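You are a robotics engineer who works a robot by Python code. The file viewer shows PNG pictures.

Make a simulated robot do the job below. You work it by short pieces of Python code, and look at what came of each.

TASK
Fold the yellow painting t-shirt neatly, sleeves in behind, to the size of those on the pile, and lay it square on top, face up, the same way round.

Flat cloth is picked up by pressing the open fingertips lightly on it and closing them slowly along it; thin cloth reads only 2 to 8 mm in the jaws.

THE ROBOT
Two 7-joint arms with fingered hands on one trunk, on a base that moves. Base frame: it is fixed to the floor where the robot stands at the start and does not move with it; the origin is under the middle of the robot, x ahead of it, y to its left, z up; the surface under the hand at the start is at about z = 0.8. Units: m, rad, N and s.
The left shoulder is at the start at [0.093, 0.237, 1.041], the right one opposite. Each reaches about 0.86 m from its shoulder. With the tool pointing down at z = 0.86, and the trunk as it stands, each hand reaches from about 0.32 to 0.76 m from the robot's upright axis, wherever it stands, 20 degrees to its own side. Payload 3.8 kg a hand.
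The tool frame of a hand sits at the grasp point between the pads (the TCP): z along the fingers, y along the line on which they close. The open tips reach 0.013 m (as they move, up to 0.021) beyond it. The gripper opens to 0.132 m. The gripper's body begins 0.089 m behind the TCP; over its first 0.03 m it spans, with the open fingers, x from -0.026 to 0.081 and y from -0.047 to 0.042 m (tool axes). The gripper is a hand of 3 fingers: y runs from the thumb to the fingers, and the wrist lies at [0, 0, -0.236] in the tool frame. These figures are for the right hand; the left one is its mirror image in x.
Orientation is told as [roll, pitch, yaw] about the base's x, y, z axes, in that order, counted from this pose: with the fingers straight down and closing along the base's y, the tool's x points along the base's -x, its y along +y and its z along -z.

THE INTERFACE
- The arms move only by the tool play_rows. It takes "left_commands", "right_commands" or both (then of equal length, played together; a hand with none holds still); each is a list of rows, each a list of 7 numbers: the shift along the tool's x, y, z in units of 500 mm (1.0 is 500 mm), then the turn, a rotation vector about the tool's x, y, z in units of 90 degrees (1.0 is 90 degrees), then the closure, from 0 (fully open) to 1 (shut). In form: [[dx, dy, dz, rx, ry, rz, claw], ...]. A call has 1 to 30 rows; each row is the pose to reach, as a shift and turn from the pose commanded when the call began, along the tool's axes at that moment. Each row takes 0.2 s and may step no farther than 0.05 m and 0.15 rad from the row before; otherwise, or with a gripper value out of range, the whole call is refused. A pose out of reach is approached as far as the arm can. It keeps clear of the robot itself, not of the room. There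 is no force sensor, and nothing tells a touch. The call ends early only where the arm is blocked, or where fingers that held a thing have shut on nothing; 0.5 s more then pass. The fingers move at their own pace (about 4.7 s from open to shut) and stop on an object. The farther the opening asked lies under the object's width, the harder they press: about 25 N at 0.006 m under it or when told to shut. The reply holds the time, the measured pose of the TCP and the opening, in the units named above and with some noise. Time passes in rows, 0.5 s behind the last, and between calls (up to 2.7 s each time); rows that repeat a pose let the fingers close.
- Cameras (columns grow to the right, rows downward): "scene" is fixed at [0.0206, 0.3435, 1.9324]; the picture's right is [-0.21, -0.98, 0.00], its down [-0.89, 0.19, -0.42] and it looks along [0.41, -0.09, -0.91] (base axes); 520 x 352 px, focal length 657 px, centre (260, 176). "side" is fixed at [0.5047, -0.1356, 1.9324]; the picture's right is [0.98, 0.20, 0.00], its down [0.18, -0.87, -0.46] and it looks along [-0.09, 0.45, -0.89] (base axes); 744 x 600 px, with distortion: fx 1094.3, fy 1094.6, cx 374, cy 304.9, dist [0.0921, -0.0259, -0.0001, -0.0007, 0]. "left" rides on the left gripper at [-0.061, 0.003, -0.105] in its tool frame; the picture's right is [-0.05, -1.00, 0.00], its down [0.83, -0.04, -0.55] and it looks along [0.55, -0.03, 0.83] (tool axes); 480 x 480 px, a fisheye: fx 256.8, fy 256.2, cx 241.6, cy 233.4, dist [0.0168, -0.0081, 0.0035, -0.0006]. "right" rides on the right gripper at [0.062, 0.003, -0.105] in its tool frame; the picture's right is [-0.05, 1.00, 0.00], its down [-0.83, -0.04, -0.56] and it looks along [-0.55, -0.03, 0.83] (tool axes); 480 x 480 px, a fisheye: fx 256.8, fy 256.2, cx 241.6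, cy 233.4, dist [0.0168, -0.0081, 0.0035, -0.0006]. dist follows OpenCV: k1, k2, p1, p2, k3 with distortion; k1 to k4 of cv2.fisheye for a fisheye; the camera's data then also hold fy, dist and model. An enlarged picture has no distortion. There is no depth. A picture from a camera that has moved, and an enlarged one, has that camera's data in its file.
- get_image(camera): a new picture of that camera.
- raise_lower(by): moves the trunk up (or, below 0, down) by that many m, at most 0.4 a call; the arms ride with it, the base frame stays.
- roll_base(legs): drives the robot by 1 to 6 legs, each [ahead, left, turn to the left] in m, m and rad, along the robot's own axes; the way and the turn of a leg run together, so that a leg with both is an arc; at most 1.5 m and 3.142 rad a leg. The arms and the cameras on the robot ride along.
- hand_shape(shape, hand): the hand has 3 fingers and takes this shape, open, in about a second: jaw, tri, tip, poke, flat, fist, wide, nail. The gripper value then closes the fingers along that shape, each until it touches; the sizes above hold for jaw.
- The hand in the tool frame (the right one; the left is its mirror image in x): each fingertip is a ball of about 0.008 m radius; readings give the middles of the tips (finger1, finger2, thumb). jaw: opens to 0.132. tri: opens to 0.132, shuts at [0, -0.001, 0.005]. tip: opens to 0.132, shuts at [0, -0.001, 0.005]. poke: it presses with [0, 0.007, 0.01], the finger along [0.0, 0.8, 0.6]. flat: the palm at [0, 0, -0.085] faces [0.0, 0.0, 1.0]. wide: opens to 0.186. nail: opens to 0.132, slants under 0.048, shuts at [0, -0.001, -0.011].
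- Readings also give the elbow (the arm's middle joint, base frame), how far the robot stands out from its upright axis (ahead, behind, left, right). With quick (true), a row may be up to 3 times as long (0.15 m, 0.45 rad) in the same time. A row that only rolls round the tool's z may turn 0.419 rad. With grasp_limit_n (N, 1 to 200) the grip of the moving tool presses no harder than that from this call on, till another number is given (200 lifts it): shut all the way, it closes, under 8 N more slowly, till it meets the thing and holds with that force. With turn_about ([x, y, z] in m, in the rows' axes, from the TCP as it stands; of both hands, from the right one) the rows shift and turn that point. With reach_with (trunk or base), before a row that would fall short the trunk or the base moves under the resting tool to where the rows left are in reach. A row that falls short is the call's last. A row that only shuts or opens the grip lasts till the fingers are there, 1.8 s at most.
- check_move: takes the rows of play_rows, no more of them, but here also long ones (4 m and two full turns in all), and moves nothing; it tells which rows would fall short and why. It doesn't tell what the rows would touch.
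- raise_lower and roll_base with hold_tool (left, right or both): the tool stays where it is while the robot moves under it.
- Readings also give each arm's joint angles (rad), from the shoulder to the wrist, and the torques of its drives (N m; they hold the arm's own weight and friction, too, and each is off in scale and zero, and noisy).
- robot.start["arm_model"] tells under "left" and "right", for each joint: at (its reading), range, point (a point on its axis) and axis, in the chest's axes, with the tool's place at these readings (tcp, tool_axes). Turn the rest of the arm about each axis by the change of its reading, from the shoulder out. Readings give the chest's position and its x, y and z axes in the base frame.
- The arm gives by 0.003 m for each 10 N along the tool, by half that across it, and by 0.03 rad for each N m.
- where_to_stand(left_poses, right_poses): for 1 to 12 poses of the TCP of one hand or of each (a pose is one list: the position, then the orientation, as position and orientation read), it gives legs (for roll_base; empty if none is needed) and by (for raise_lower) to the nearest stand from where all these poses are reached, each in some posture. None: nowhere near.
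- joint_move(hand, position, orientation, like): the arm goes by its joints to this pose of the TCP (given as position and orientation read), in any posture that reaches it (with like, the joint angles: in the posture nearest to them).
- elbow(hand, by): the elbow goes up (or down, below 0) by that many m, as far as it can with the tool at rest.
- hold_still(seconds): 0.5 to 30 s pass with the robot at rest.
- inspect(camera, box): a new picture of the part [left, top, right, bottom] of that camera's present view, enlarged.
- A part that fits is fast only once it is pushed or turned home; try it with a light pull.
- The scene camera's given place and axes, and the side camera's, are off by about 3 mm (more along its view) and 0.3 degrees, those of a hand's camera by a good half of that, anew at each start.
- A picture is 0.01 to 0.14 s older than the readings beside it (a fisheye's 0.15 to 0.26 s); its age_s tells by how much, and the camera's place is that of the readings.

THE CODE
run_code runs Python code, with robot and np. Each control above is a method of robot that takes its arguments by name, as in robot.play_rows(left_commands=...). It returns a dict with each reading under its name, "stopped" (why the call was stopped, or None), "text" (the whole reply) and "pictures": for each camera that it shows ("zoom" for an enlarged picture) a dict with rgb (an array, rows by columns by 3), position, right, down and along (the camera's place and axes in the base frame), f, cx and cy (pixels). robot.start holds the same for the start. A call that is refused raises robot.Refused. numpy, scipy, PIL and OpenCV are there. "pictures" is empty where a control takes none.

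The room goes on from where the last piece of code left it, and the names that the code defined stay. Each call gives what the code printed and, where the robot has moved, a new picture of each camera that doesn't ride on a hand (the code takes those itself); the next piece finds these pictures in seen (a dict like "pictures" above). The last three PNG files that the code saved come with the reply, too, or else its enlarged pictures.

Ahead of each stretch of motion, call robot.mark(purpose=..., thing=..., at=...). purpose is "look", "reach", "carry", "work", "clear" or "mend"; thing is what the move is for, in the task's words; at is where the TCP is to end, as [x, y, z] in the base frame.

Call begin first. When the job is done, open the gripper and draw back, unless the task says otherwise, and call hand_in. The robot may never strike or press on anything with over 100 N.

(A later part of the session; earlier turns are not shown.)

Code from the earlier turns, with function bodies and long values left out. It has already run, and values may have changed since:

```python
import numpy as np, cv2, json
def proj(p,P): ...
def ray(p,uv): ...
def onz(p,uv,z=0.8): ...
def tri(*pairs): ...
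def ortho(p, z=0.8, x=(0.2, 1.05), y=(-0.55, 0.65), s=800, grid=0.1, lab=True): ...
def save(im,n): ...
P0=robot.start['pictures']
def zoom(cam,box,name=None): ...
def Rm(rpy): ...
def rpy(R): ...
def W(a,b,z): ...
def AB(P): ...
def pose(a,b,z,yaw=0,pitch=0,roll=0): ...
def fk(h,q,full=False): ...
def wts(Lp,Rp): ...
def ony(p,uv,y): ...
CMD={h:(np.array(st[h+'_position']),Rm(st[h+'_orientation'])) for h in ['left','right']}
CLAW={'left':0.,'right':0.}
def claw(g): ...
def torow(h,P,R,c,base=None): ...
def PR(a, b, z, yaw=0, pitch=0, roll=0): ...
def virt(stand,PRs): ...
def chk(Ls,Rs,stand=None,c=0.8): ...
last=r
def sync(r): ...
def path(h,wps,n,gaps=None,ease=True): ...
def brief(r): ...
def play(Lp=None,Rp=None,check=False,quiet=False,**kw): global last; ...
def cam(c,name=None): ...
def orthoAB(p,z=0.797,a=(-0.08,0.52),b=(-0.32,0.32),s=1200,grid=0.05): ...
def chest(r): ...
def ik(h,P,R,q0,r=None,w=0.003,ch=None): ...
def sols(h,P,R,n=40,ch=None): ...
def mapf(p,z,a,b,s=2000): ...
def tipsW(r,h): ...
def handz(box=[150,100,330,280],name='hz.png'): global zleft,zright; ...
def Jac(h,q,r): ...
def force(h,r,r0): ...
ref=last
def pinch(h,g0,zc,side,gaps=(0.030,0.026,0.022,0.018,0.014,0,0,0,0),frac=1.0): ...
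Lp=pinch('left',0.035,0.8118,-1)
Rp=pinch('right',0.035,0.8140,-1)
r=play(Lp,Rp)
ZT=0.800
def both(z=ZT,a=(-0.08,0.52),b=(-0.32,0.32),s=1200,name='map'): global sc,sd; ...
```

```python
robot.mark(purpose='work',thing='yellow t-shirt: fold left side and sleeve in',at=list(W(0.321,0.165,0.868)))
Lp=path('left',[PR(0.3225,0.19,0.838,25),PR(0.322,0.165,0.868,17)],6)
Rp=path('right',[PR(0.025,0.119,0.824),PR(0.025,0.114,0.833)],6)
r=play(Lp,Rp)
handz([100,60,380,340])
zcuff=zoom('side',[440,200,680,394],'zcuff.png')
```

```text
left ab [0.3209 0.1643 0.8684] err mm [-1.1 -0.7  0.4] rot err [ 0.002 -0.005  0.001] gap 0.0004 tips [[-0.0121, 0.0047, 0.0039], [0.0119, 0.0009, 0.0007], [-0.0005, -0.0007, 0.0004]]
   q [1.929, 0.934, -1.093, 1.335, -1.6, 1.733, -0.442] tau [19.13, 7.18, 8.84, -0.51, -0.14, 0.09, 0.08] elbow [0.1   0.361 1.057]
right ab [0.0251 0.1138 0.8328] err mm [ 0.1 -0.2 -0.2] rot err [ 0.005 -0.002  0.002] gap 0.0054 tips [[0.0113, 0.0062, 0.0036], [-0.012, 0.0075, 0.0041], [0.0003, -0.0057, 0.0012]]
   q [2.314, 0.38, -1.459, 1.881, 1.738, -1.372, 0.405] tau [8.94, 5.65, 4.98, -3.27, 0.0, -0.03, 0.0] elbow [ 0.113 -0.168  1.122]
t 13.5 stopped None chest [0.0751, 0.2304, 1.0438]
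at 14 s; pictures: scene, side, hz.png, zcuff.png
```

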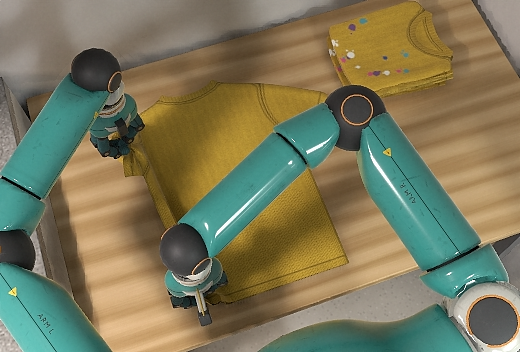

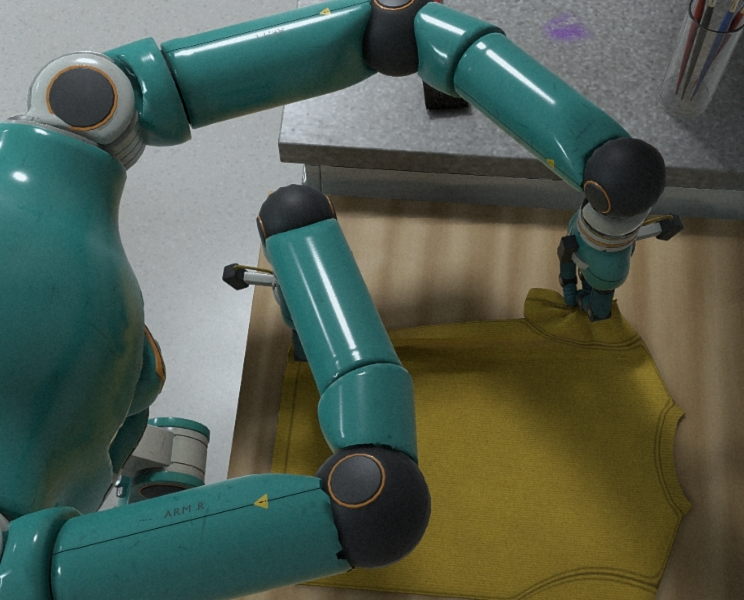

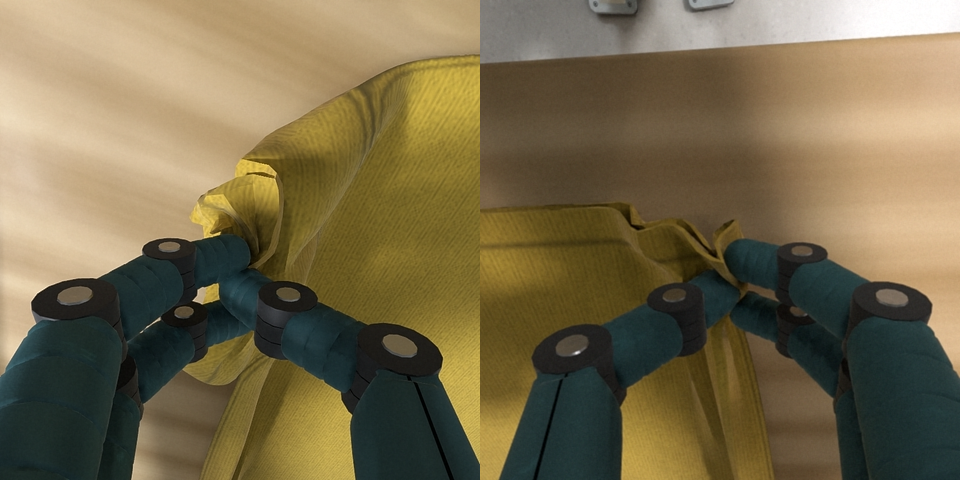

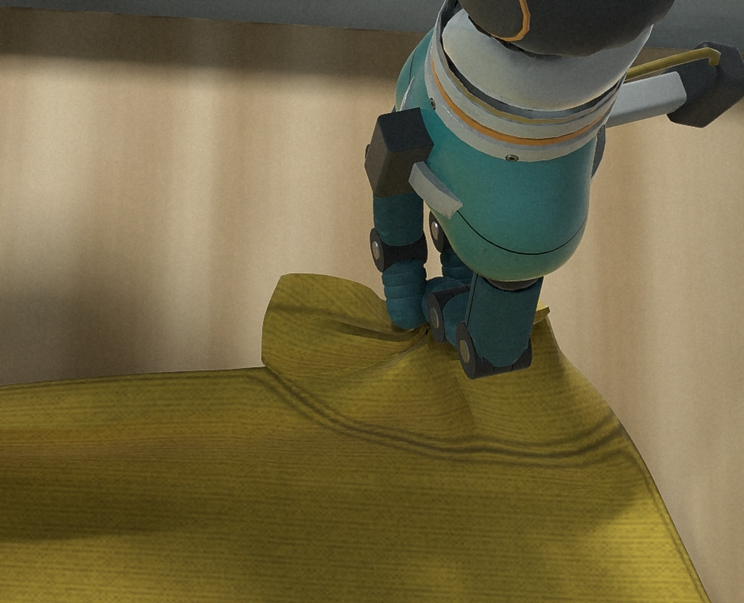

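```python
Lp=path('left',[PR(0.321,0.135,0.890,9,0,2),PR(0.321,0.095,0.900,0,0,5),PR(0.321,0.045,0.887,-12,0,9),PR(0.321,0.012,0.860,-22,0,12),PR(0.321,-0.002,0.834,-27,0,14)],14)
Rp=path('right',[PR(0.025,0.106,0.842,0,0,5),PR(0.025,0.095,0.847,0,0,11),PR(0.025,0.082,0.844,0,0,17),PR(0.025,0.072,0.837,0,0,22),PR(0.025,0.067,0.830,0,0,25)],14)
r=play(Lp,Rp,check=True)
if 'every row' in r['text']:
    robot.mark(purpose='work',thing='yellow t-shirt: fold left side and sleeve in',at=list(Lp[-1][0]))
    r=play(Lp,Rp)
    handz([80,40,400,360])
    both()
```

```text
every row is in reach

left ab [ 0.3206 -0.0027  0.8341] err mm [-0.4 -0.7  0.1] rot err [-0.002 -0.004  0.   ] gap 0.0 tips [[-0.0116, -0.0033, -0.0001], [0.0124, 0.0003, 0.0021], [0.0003, 0.0017, -0.0009]]
   q [2.136, 0.346, -1.356, 0.827, -1.656, 1.759, -1.115] tau [20.28, 8.07, 6.29, -0.47, -0.36, 0.1, 0.09] elbow [0.121 0.164 1.063]
right ab [0.0255 0.0671 0.8301] err mm [0.5 0.1 0.1] rot err [0.004 0.    0.004] gap 0.0054 tips [[0.0123, 0.0045, 0.003], [-0.012, 0.0075, 0.0041], [0.0003, -0.0057, 0.0012]]
   q [2.094, 0.799, -1.419, 2.325, 1.396, -1.033, 0.476] tau [8.81, 3.13, 4.55, -1.79, -0.18, 0.33, 0.05] elbow [ 0.117 -0.316  1.084]
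t 16.8 stopped None chest [0.0751, 0.2305, 1.0436]
at 17 s; pictures: scene, side, hz.png, map_scene.png, map_side.png
```

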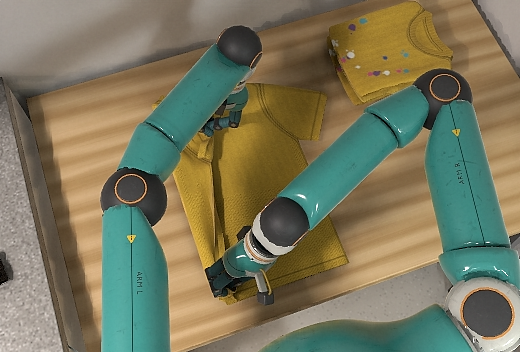

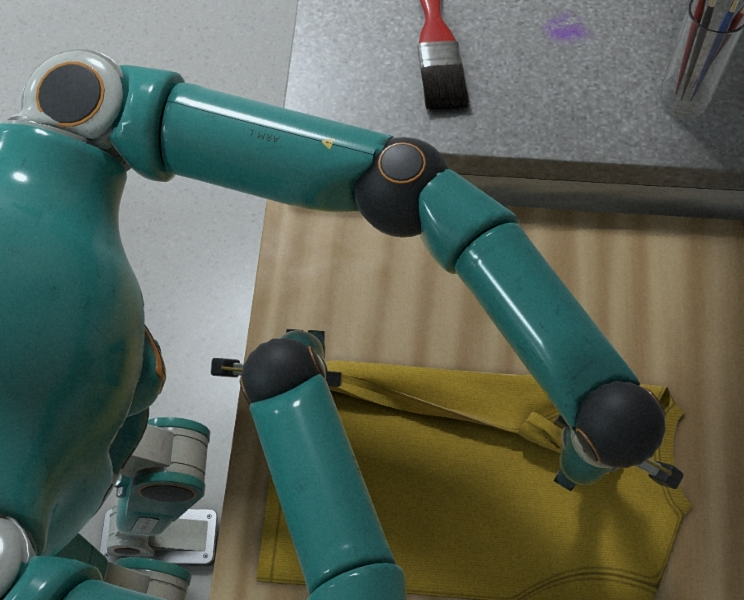

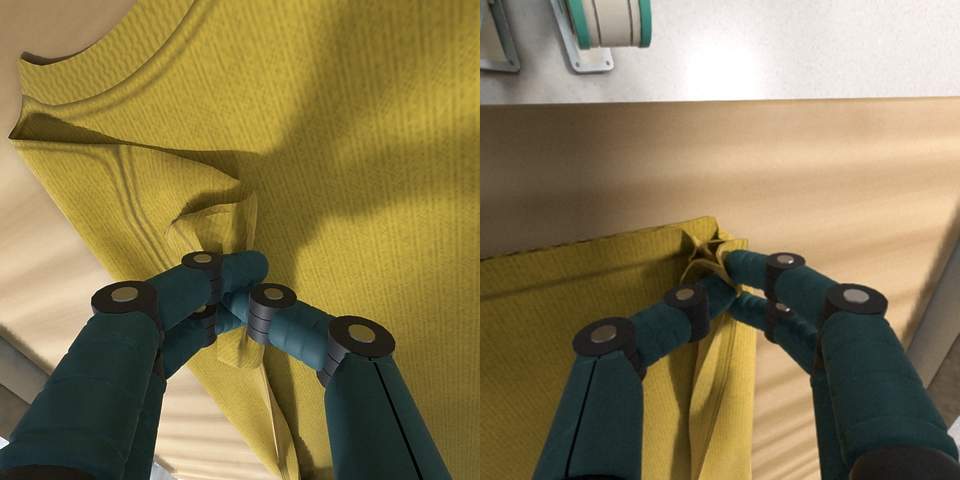

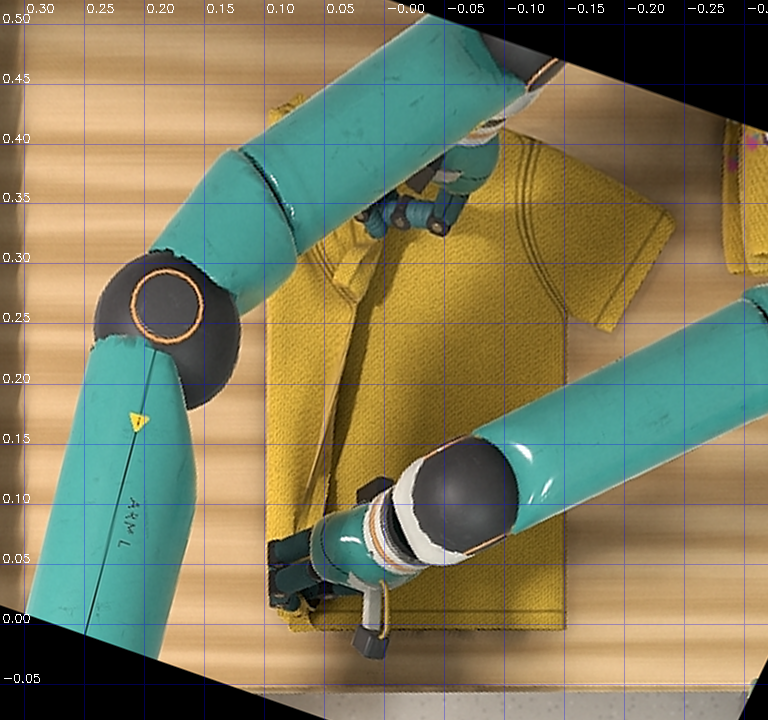

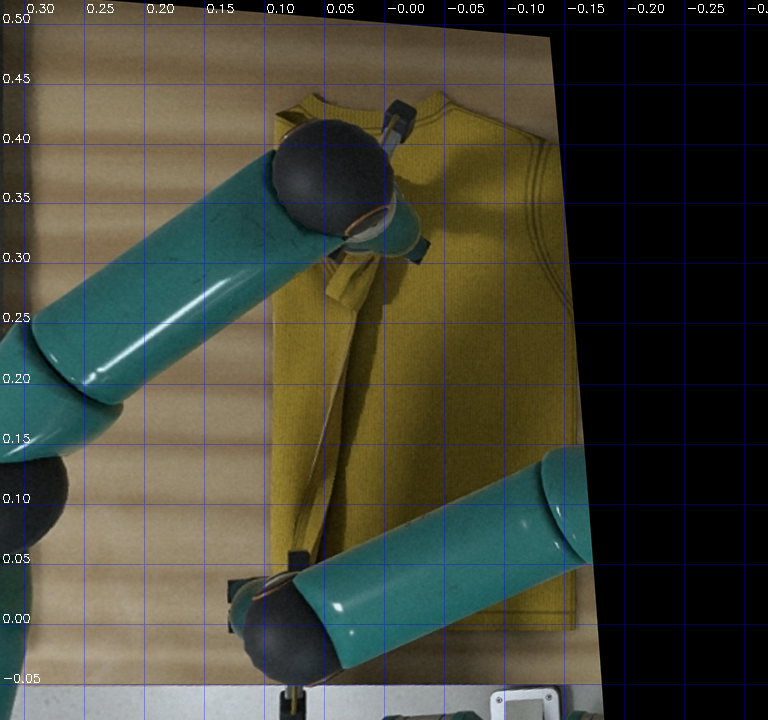

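```python
Lp=path('left',[PR(0.321,0.001,0.828,-27,0,10)],2)
Rp=path('right',[PR(0.025,0.069,0.826,0,0,20)],2)
sv={h:CMD[h] for h in CMD}
for h,p in (('left',Lp),('right',Rp)): CMD[h]=p[-1][:2]
Lp+=path('left',[PR(0.313,-0.016,0.832,-27,0,3)],8,0.036,ease=False)
Rp+=path('right',[PR(0.025,0.050,0.831,0,0,5)],8,0.036,ease=False)
CMD.update(sv)
robot.mark(purpose='clear',thing='yellow t-shirt: let go of the left flap',at=list(Lp[-1][0]))
r=play(Lp,Rp)
handz([80,40,400,360])
both()
```

```text
left ab [ 0.3122 -0.0168  0.8322] err mm [-0.8 -0.8  0.2] rot err [ 0.    -0.001  0.003] gap 0.0367 tips [[-0.0123, 0.0261, 0.0054], [0.0119, 0.0262, 0.0051], [0.0003, -0.0267, 0.004]]
   q [2.079, 0.464, -1.271, 1.018, -1.607, 1.656, -1.04] tau [19.99, 7.72, 7.93, -0.1, -0.09, 0.07, -0.04] elbow [0.127 0.205 1.056]
right ab [0.0254 0.0502 0.8305] err mm [ 0.4  0.2 -0.5] rot err [0.002 0.    0.004] gap 0.0365 tips [[0.0116, 0.0265, 0.005], [-0.0119, 0.0273, 0.0056], [0.0004, -0.0278, 0.004]]
   q [2.248, 0.625, -1.456, 2.154, 1.663, -1.299, 0.436] tau [8.41, 4.66, 4.68, -2.79, -0.21, 0.11, 0.03] elbow [ 0.121 -0.25   1.119]
t 19.1 stopped None chest [0.0752, 0.2306, 1.0436]
at 19 s; pictures: scene, side, hz.png, map_scene.png, map_side.png
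```

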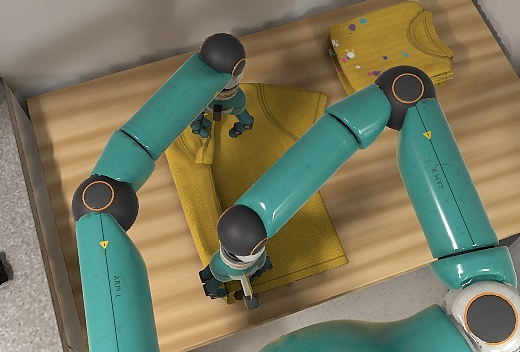

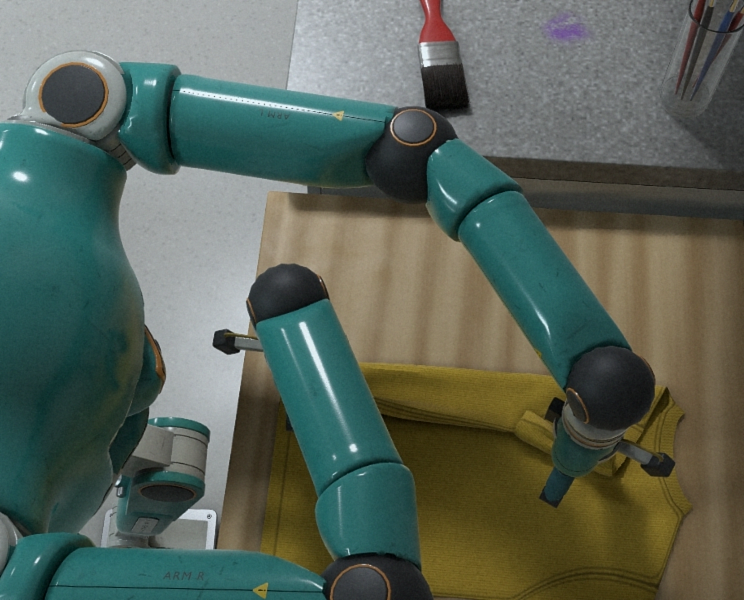

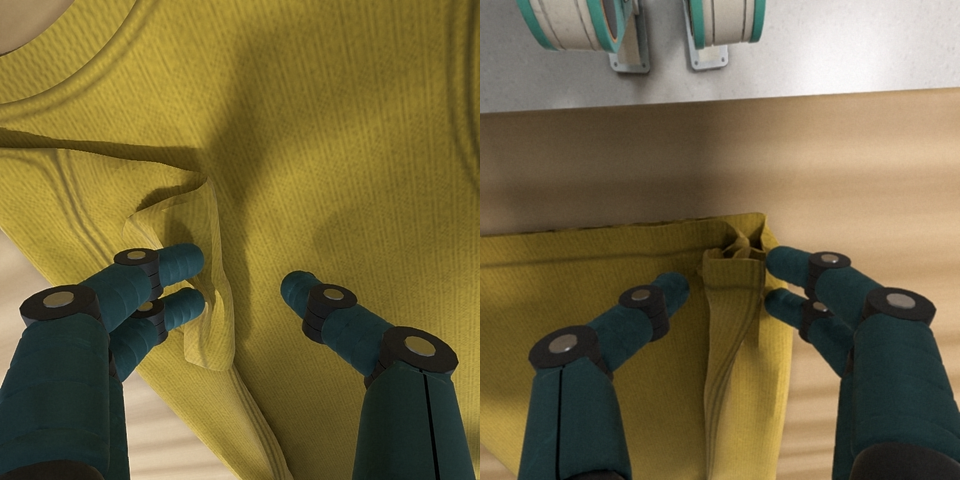

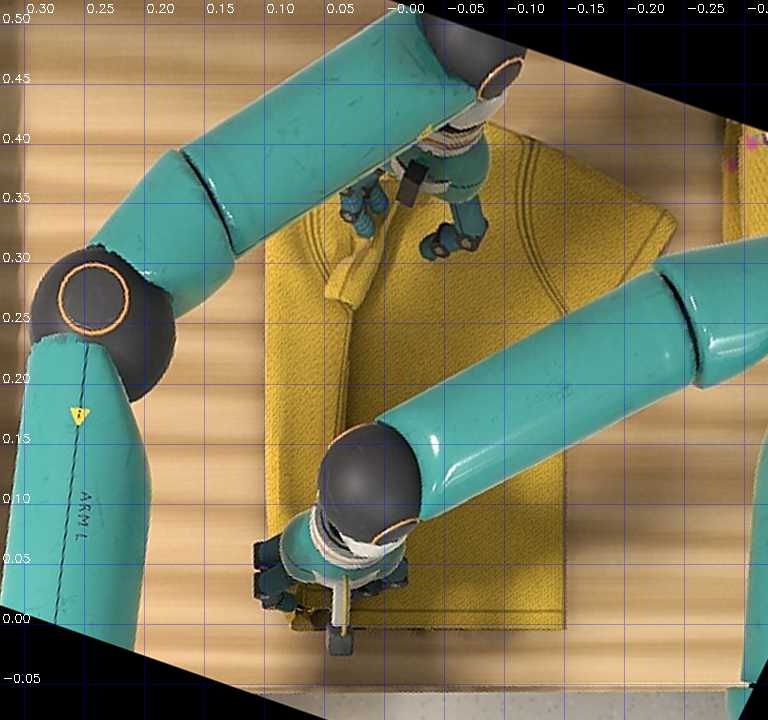

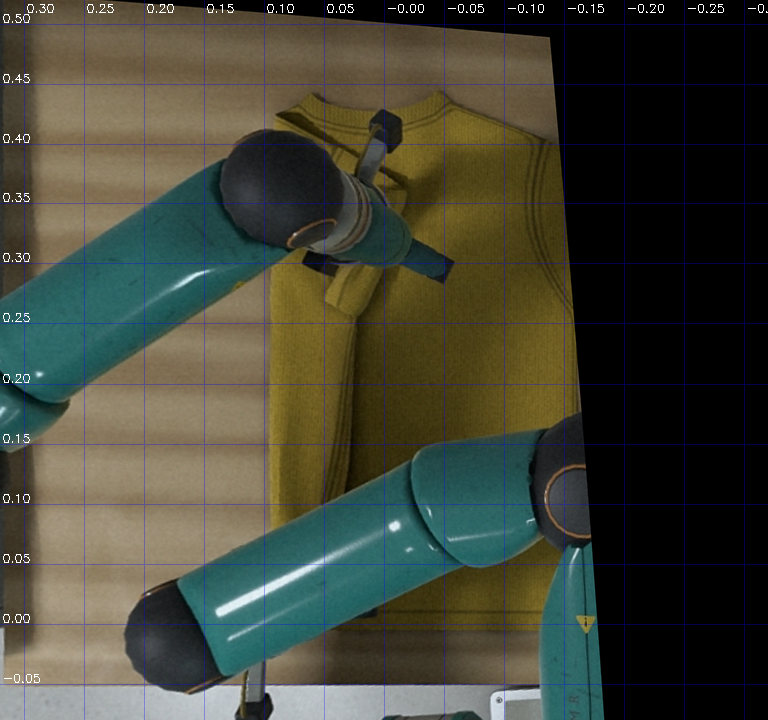

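```python
za=zoom('right',[200,140,330,270],'za.png')
zb=zoom('left',[130,130,290,300],'zb.png')
zc_=zoom('scene',[160,100,260,180],'zc.png')
print(AB(tipsW(last,'left')[0]),AB(tipsW(last,'left')[1]),AB(tipsW(last,'right')[0]),AB(tipsW(last,'right')[1]))
```

```text
[0.3350096  0.00123184 0.82775044] [0.31346413 0.01222236 0.82861128] [0.01368017 0.07704398 0.82787518] [0.03717672 0.07798451 0.82734866]
at 19 s; pictures: za.png, zb.png, zc.png
```

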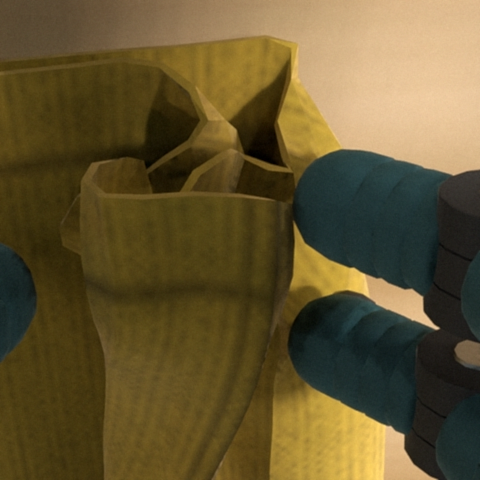

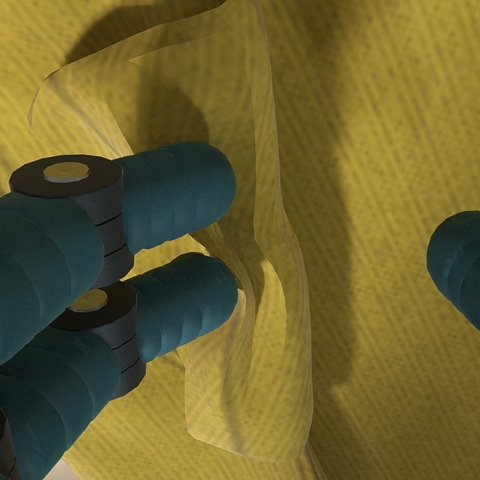

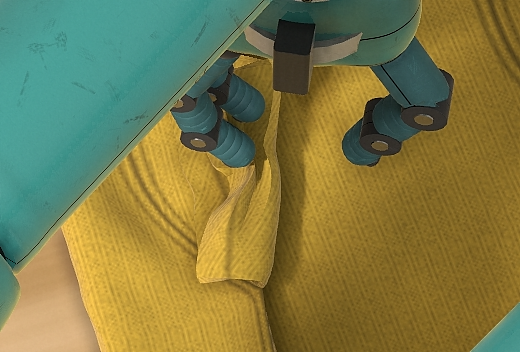

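```python
Lp=path('left',[PR(0.311,-0.020,0.827,-27,0,2),PR(0.300,-0.042,0.826,-27,0,0)],6)
Rp=path('right',[PR(0.025,0.044,0.828,0,0,3),PR(0.025,0.020,0.827,0,0,0)],6)
robot.mark(purpose='work',thing='yellow t-shirt: smooth the left flap and sleeve',at=list(Lp[-1][0]))
r=play(Lp,Rp)
handz([110,90,370,350])
zc_=zoom('scene',[160,80,290,180],'zc.png')
```

```text
left ab [ 0.2996 -0.0425  0.8261] err mm [-0.4 -0.5  0.1] rot err [0.005 0.    0.003] gap 0.0367 tips [[-0.0123, 0.0261, 0.0054], [0.0119, 0.0262, 0.0051], [0.0003, -0.0267, 0.004]]
   q [2.061, 0.442, -1.257, 1.049, -1.604, 1.618, -0.988] tau [20.33, 7.72, 7.72, -0.22, -0.12, 0.1, 0.0] elbow [0.126 0.199 1.051]
right ab [0.0249 0.0202 0.8271] err mm [-0.1  0.2  0.1] rot err [-0.003  0.004  0.004] gap 0.0365 tips [[0.0116, 0.0265, 0.005], [-0.0119, 0.0273, 0.0056], [0.0004, -0.0278, 0.004]]
   q [2.265, 0.651, -1.492, 2.18, 1.705, -1.342, 0.422] tau [8.89, 4.18, 4.54, -2.48, 0.01, -0.11, 0.04] elbow [ 0.12  -0.257  1.127]
t 20.7 stopped None chest [0.0751, 0.2305, 1.0449]
at 21 s; pictures: scene, side, hz.png, zc.png
```

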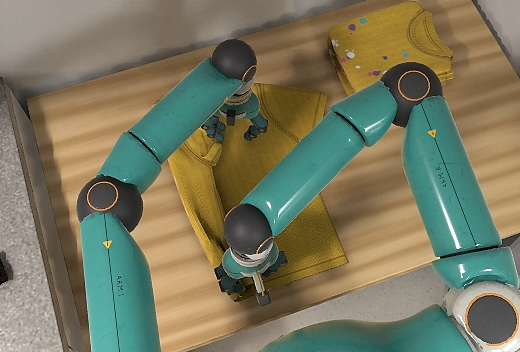

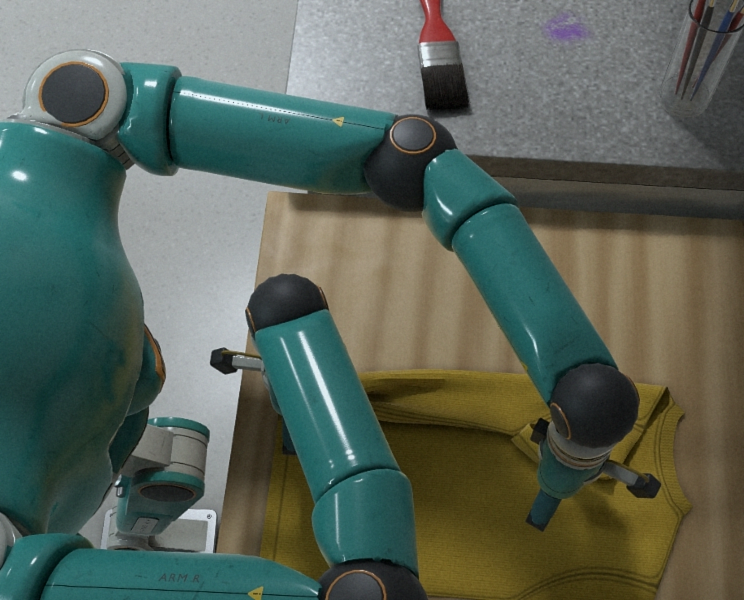

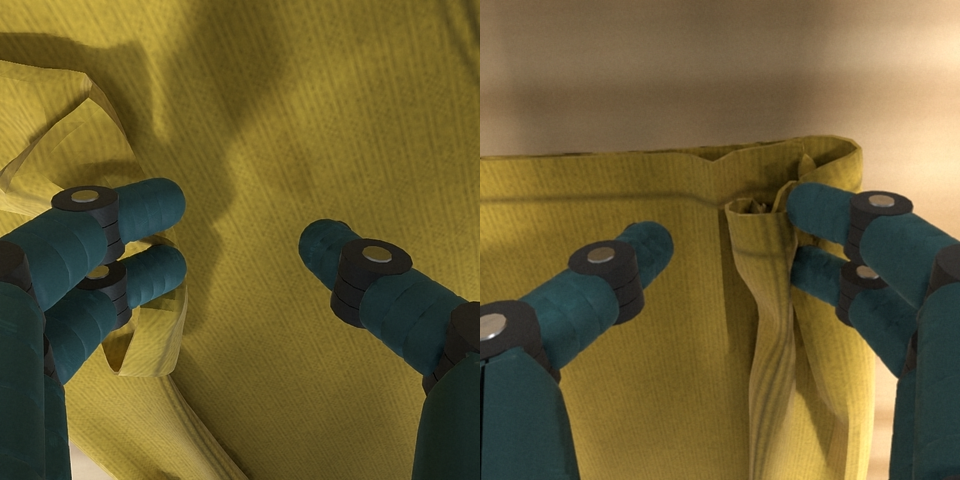

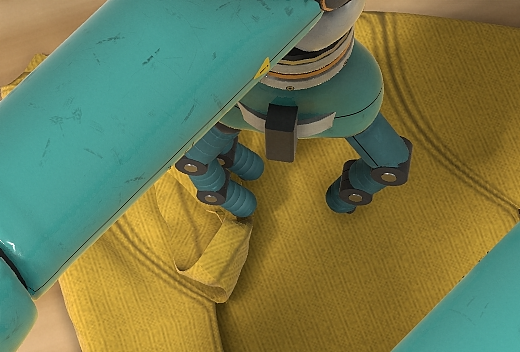

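```python
Lp=path('left',[PR(0.285,-0.066,0.825,-27),PR(0.276,-0.082,0.829,-27)],6)
Rp=path('right',[PR(0.025,-0.005,0.828),PR(0.025,-0.022,0.833)],6)
robot.mark(purpose='work',thing='yellow t-shirt: smooth the left flap and sleeve',at=list(Lp[-1][0]))
r=play(Lp,Rp)
handz([60,70,360,370])
both()
```

```text
left ab [ 0.2756 -0.0816  0.8292] err mm [-0.4  0.4  0.2] rot err [0.006 0.002 0.003] gap 0.0367 tips [[-0.0123, 0.0261, 0.0054], [0.0119, 0.0262, 0.0051], [0.0003, -0.0267, 0.004]]
   q [2.086, 0.363, -1.257, 1.049, -1.6, 1.623, -0.908] tau [20.14, 6.27, 7.88, -0.52, -0.13, 0.09, -0.05] elbow [0.123 0.174 1.053]
right ab [ 0.0256 -0.0218  0.8325] err mm [ 0.6  0.2 -0.5] rot err [-0.002  0.002  0.004] gap 0.0365 tips [[0.0116, 0.0265, 0.005], [-0.0119, 0.0273, 0.0056], [0.0004, -0.0278, 0.004]]
   q [2.246, 0.789, -1.484, 2.292, 1.705, -1.351, 0.394] tau [8.43, 2.96, 4.0, -3.06, -0.05, -0.09, 0.06] elbow [ 0.113 -0.301  1.13 ]
t 22.5 stopped None chest [0.0751, 0.2305, 1.0448]
at 22 s; pictures: scene, side, hz.png, map_scene.png, map_side.png
```

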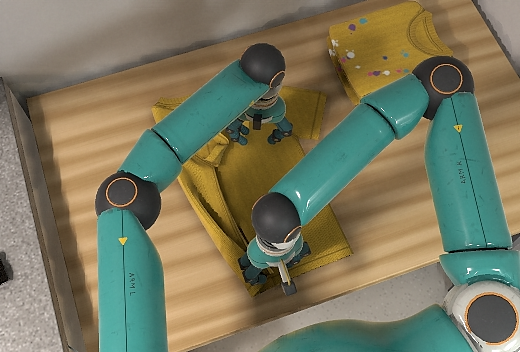

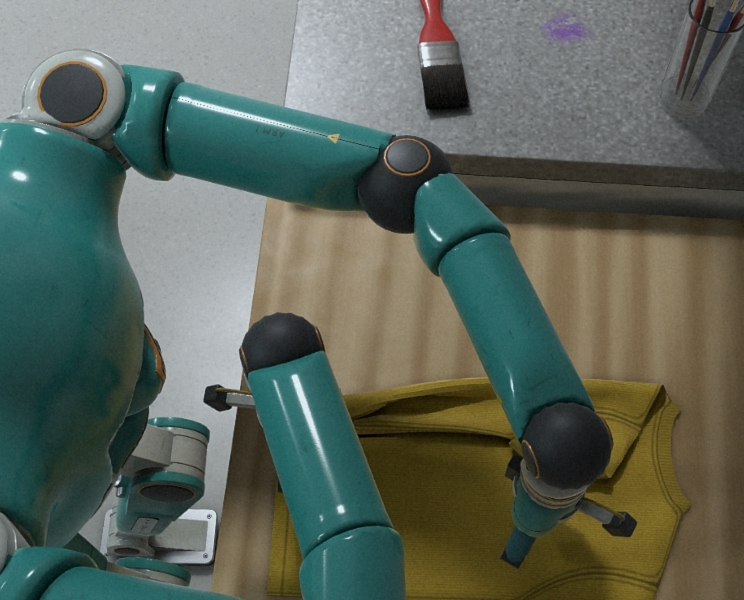

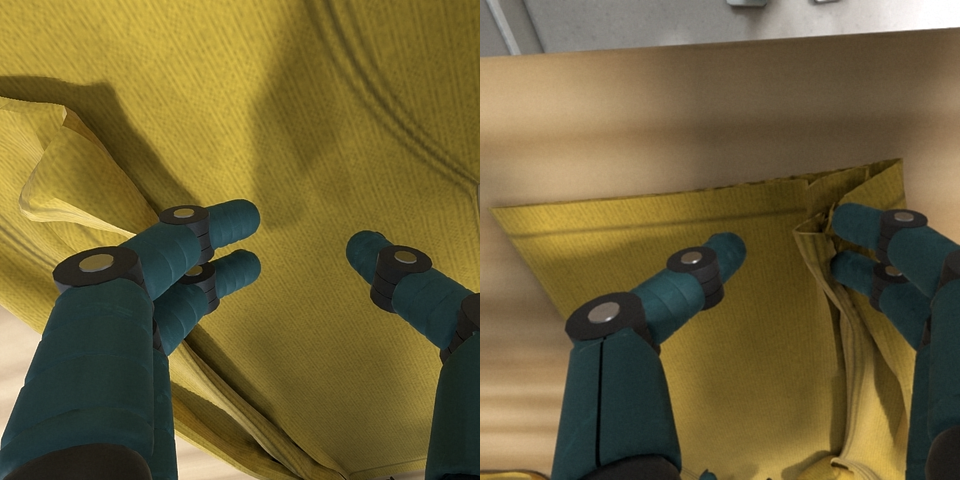

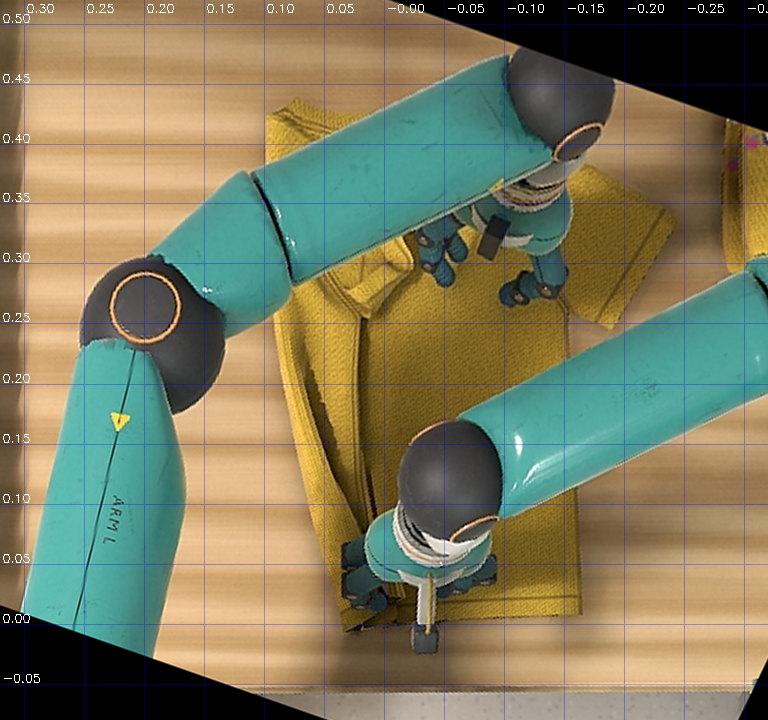

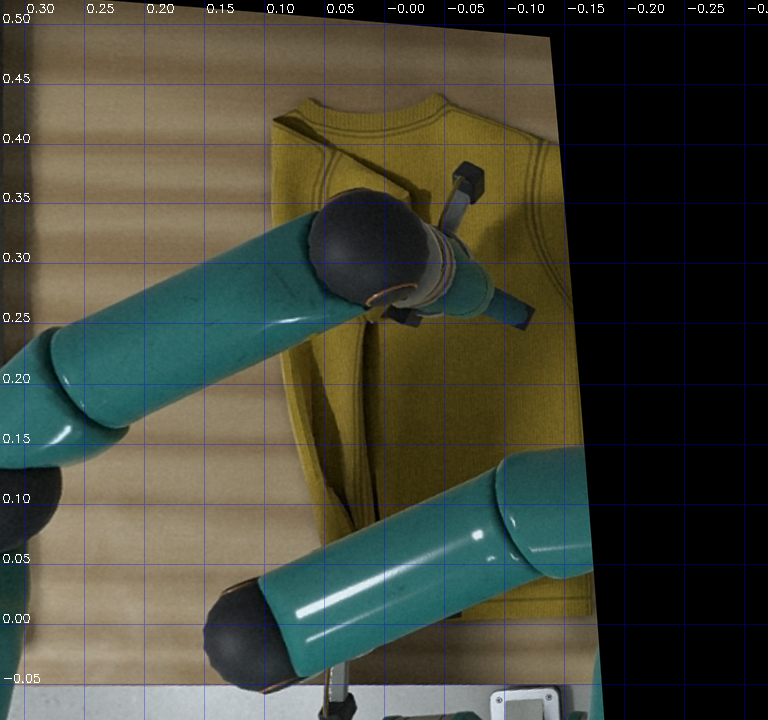

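```python
za=zoom('right',[220,140,350,270],'za.png')
zb=zoom('right',[200,230,370,400],'zb.png')
zc_=zoom('scene',[180,200,330,310],'zc.png')
```

```text
at 22 s; pictures: za.png, zb.png, zc.png
```

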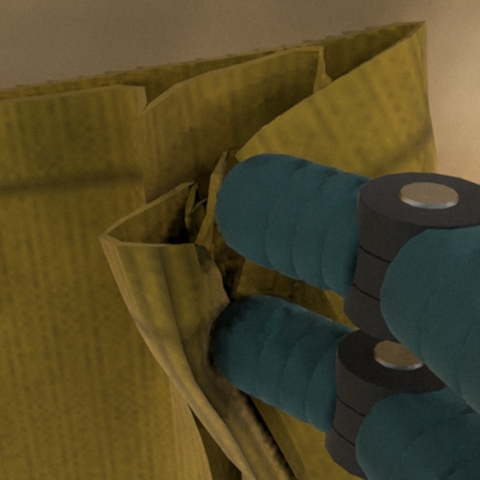

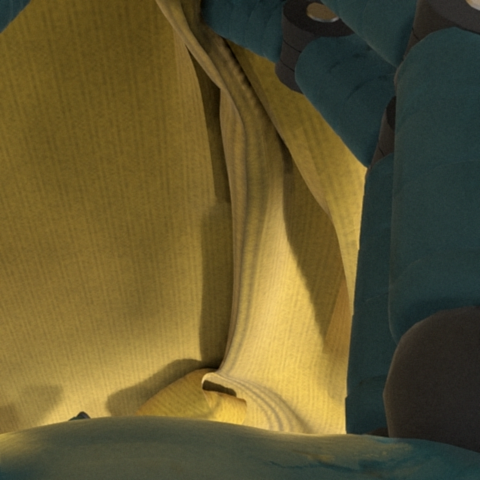

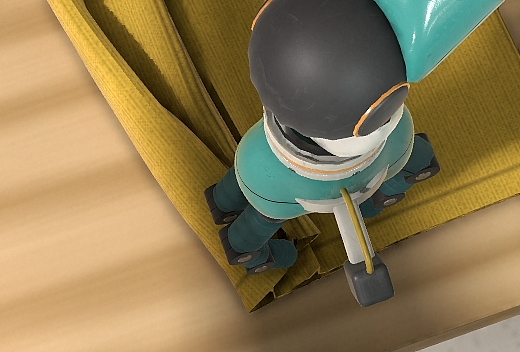

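```python
Lp=path('left',[PR(0.281,-0.072,0.858,-27),PR(0.315,-0.005,0.875,-27)],7)
Rp=path('right',[PR(0.025,-0.014,0.848),PR(0.015,0.005,0.875)],7)
robot.mark(purpose='mend',thing='yellow t-shirt: bunched left hem corner and cuff',at=list(Rp[-1][0]))
r=play(Lp,Rp)
za=zoom('right',[170,100,330,260],'za.png')
zb=zoom('left',[140,90,330,280],'zb.png')
zc_=zoom('scene',[180,200,330,310],'zc.png')
```

```text
left ab [ 0.3148 -0.0051  0.875 ] err mm [-0.2 -0.1  0. ] rot err [ 0.005 -0.002  0.002] gap 0.0367 tips [[-0.0123, 0.0261, 0.0054], [0.0119, 0.0262, 0.0051], [0.0003, -0.0267, 0.004]]
   q [2.112, 0.534, -1.222, 1.058, -1.564, 1.689, -1.054] tau [20.16, 7.33, 7.64, -0.14, -0.18, 0.05, 0.07] elbow [0.126 0.223 1.076]
right ab [0.0149 0.0053 0.8754] err mm [-0.1  0.3  0.4] rot err [-0.002  0.002  0.004] gap 0.0365 tips [[0.0116, 0.0265, 0.005], [-0.0119, 0.0273, 0.0056], [0.0004, -0.0278, 0.004]]
   q [2.33, 0.726, -1.396, 2.229, 1.833, -1.4, 0.415] tau [8.46, 3.45, 4.24, -3.69, -0.06, -0.05, 0.03] elbow [ 0.11  -0.275  1.155]
t 24.3 stopped None chest [0.0751, 0.2306, 1.0448]
at 24 s; pictures: scene, side, za.png, zb.png, zc.png
```

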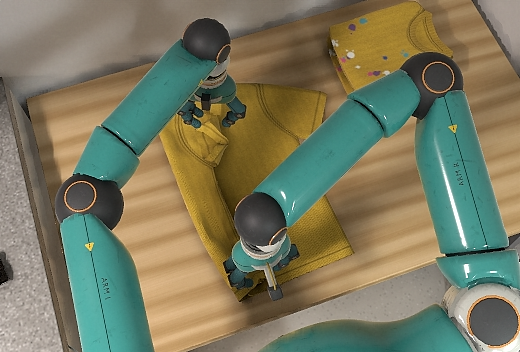

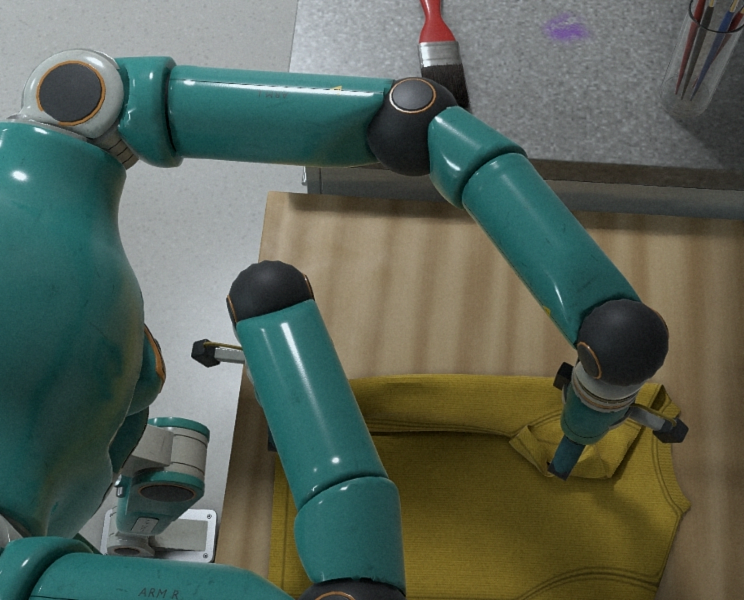

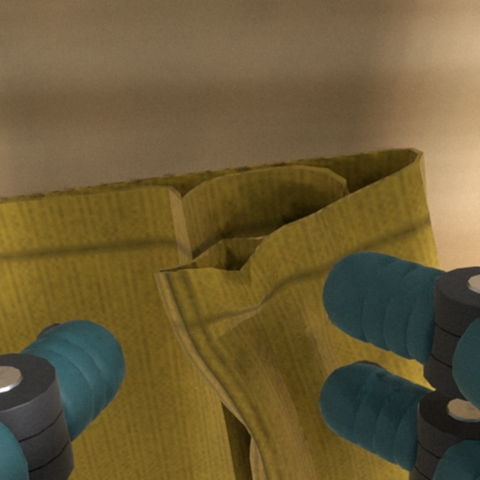

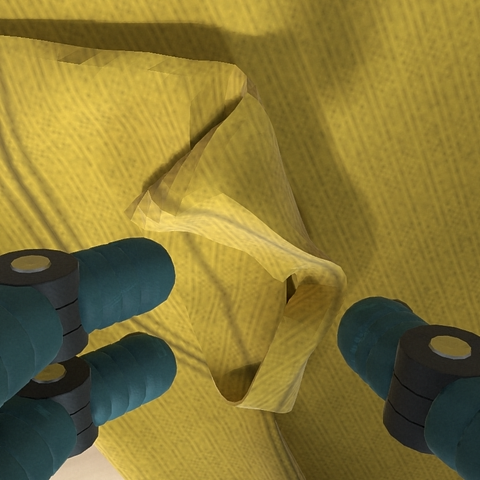

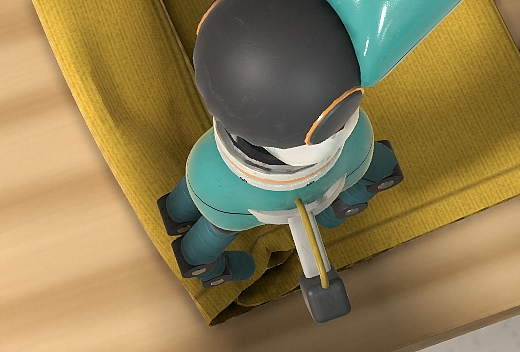

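```python
for z_ in [0.81,0.82,0.83]:
    print(z_,'corner',AB(onz(za,(160,272),z_)).round(3),'fold',AB(onz(za,(420,150),z_)).round(3),'pleat',AB(onz(za,(175,190),z_)).round(3),'seam',AB(onz(za,(245,425),z_)).round(3))
zs1=zoom('scene',[170,95,260,175],'zs1.png')
zs2=zoom('side',[490,400,640,510],'zs2.png')
save(np.hstack([orthoAB(cam('right'),0.815,a=(-0.04,0.2),b=(-0.1,0.12),s=2200,grid=0.02),orthoAB(cam('left'),0.815,a=(0.2,0.44),b=(-0.1,0.12),s=2200,grid=0.02)]),'o.png')
```

```text
0.81 corner [ 0.024 -0.008  0.81 ] fold [-0.004  0.058  0.81 ] pleat [ 0.003 -0.002  0.81 ] seam [0.076 0.013 0.81 ]
0.82 corner [ 0.02  -0.007  0.82 ] fold [-0.007  0.055  0.82 ] pleat [-0.    -0.002  0.82 ] seam [0.068 0.013 0.82 ]
0.83 corner [ 0.016 -0.006  0.83 ] fold [-0.009  0.052  0.83 ] pleat [-0.003 -0.001  0.83 ] seam [0.061 0.013 0.83 ]
at 24 s; pictures: zs1.png, zs2.png, o.png
```

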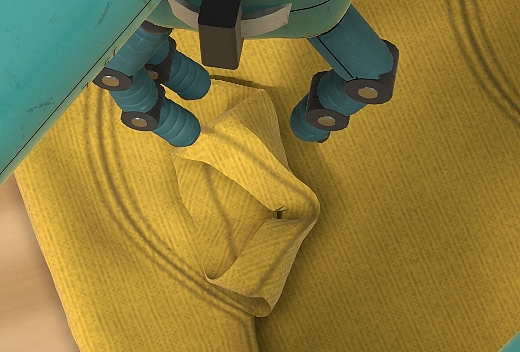

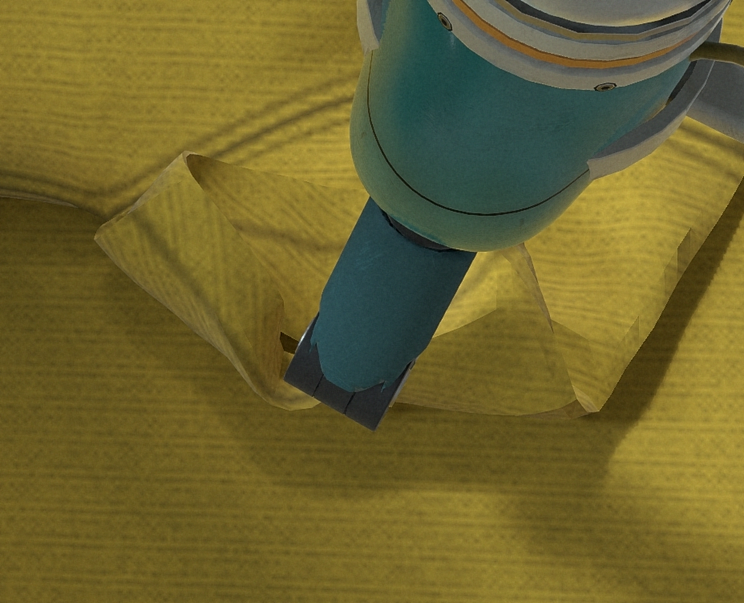

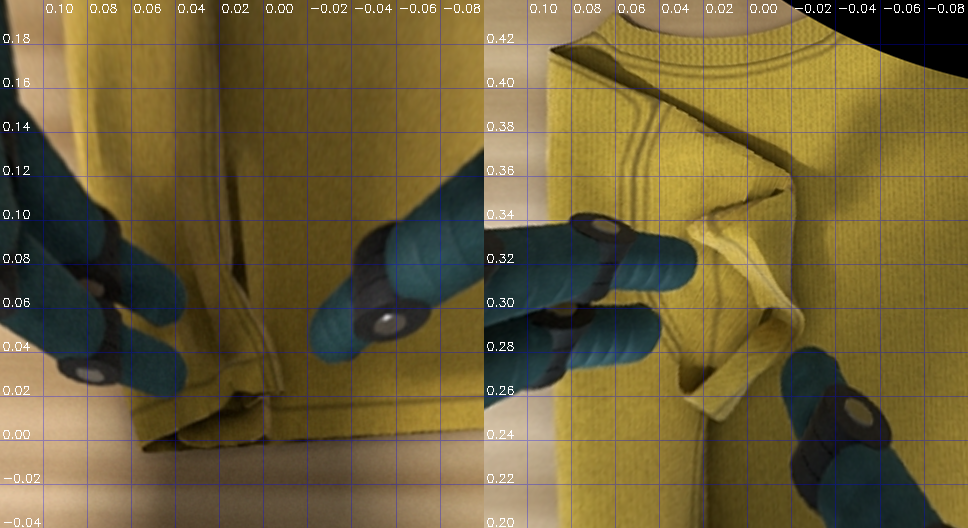

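```python
def T(*a):
    X,e=tri(*a);return AB(X).round(4),np.round(e,4)
print('top corner',T((zb,(130,215)),(zs1,(172,152))))
print('lower end',T((zb,(237,405)),(zs1,(210,281))),T((zb,(237,405)),(zs2,(187,153))))
print('kink',T((zb,(290,277)),(zs1,(280,212))),T((zb,(290,280)),(zs2,(283,335))))
print('low fold',T((zb,(292,412)),(zs1,(265,317))),T((zb,(292,412)),(zs2,(95,238))))
print('top fold',T((zb,(245,88)),(zs1,(265,92))),T((zb,(245,80)),(zs2,(597,410))))
print('pit',T((zb,(275,418)),(zs1,(255,318))),T((zb,(275,418)),(zs2,(100,215))))
for z_ in [0.81,0.82,0.83]: print(z_,AB(onz(zb,(130,215),z_)).round(3),AB(onz(zs1,(172,152),z_)).round(3))
za2=zoom('left',[165,170,265,270],'za2.png')
```

```text
top corner (array([0.338 , 0.0296, 0.8126]), array([0.0015, 0.0015]))
lower end (array([0.2659, 0.0303, 0.8228]), array([0.0047, 0.0047])) (array([0.2674, 0.0233, 0.8264]), array([0.001, 0.001]))
kink (array([ 0.2968, -0.0069,  0.808 ]), array([0.0015, 0.0015])) (array([ 0.2918, -0.0072,  0.7993]), array([0.0005, 0.0005]))
low fold (array([0.2474, 0.014 , 0.8134]), array([0.0029, 0.0029])) (array([0.2489, 0.0083, 0.8148]), array([0.0025, 0.0025]))
top fold (array([ 0.3549, -0.0179,  0.8112]), array([0.0007, 0.0007])) (array([ 0.3573, -0.0203,  0.8052]), array([0.0019, 0.0019]))
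pit (array([0.2481, 0.0195, 0.8147]), array([0.0016, 0.0016])) (array([0.2498, 0.0142, 0.8159]), array([0.0033, 0.0033]))
0.81 [0.337 0.029 0.81 ] [0.34  0.031 0.81 ]
0.82 [0.339 0.026 0.82 ] [0.335 0.031 0.82 ]
0.83 [0.341 0.022 0.83 ] [0.329 0.032 0.83 ]
at 24 s; pictures: za2.png
```

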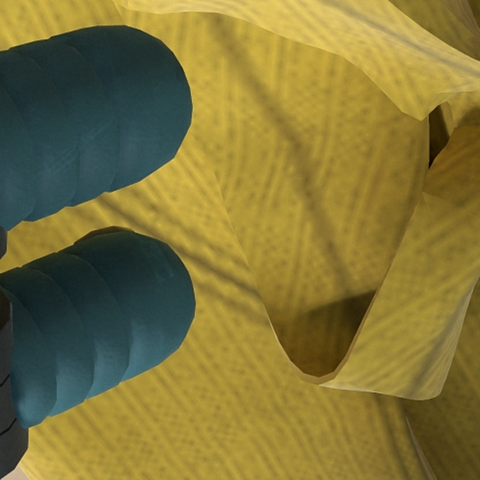

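```python
za_old=za
Lp=path('left',[PR(0.328,0.010,0.868,-70),PR(0.336,0.017,0.848,-90)],9,0.030)
Rp=path('right',[PR(0.036,-0.012,0.850,18)],9,0.026)
r=play(Lp,Rp,check=True)
if 'every row' in r['text']:
    robot.mark(purpose='mend',thing='yellow t-shirt: bunched left hem corner and cuff',at=list(Lp[-1][0]))
    r=play(Lp,Rp)
    handz([150,100,330,280])
    zs1=zoom('scene',[170,95,260,175],'zs1.png')
```

```text
every row is in reach

Traceback (most recent call last):
  File "code33", line 8, in <module>
    r=play(Lp,Rp)
  File "code13", line 30, in play
    r=robot.play_rows(**k,**kw);last=r
Refused: row 4 steps farther than a row can; nothing moved
at 24 s; pictures: scene, side
```

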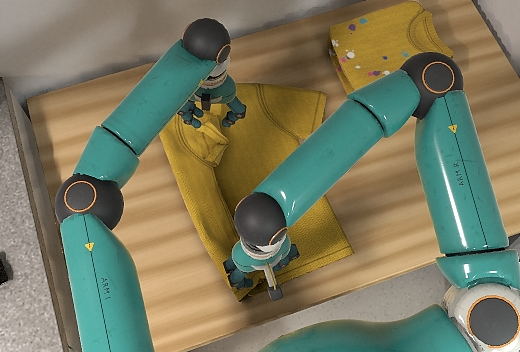

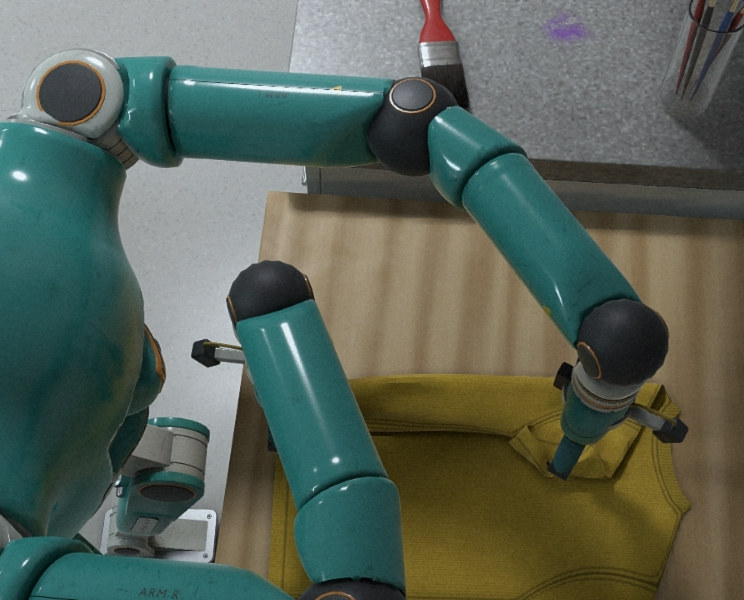

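```python
Lp=path('left',[PR(0.328,0.010,0.868,-70),PR(0.336,0.017,0.848,-90)],11,0.030)
Rp=path('right',[PR(0.036,-0.012,0.850,18)],11,0.026)
robot.mark(purpose='mend',thing='yellow t-shirt: bunched left hem corner and cuff',at=list(Lp[-1][0]))
r=play(Lp,Rp)
handz([150,100,330,280])
zs1=zoom('scene',[170,95,260,175],'zs1.png')
```

```text
left ab [0.3357 0.0167 0.8483] err mm [-0.3 -0.3  0.3] rot err [-0.002  0.002 -0.   ] gap 0.0313 tips [[-0.0123, 0.0225, 0.0043], [0.0125, 0.0228, 0.0044], [-0.0003, -0.0249, 0.004]]
   q [2.075, 0.543, -1.239, 0.988, -1.581, 1.649, -2.246] tau [21.17, 7.92, 7.72, -0.12, -0.19, 0.03, -0.01] elbow [0.127 0.23  1.062]
right ab [ 0.0366 -0.0115  0.8498] err mm [ 0.6  0.5 -0.2] rot err [0.001 0.003 0.002] gap 0.0254 tips [[0.0122, 0.02, 0.0048], [-0.0121, 0.0212, 0.0049], [0.0, -0.0217, 0.004]]
   q [2.257, 0.782, -1.431, 2.234, 1.756, -1.395, 0.04] tau [8.55, 3.71, 4.49, -3.24, -0.05, -0.05, 0.04] elbow [ 0.112 -0.298  1.132]
t 27.0 stopped None chest [0.0752, 0.2305, 1.0432]
at 27 s; pictures: scene, side, hz.png, zs1.png
```

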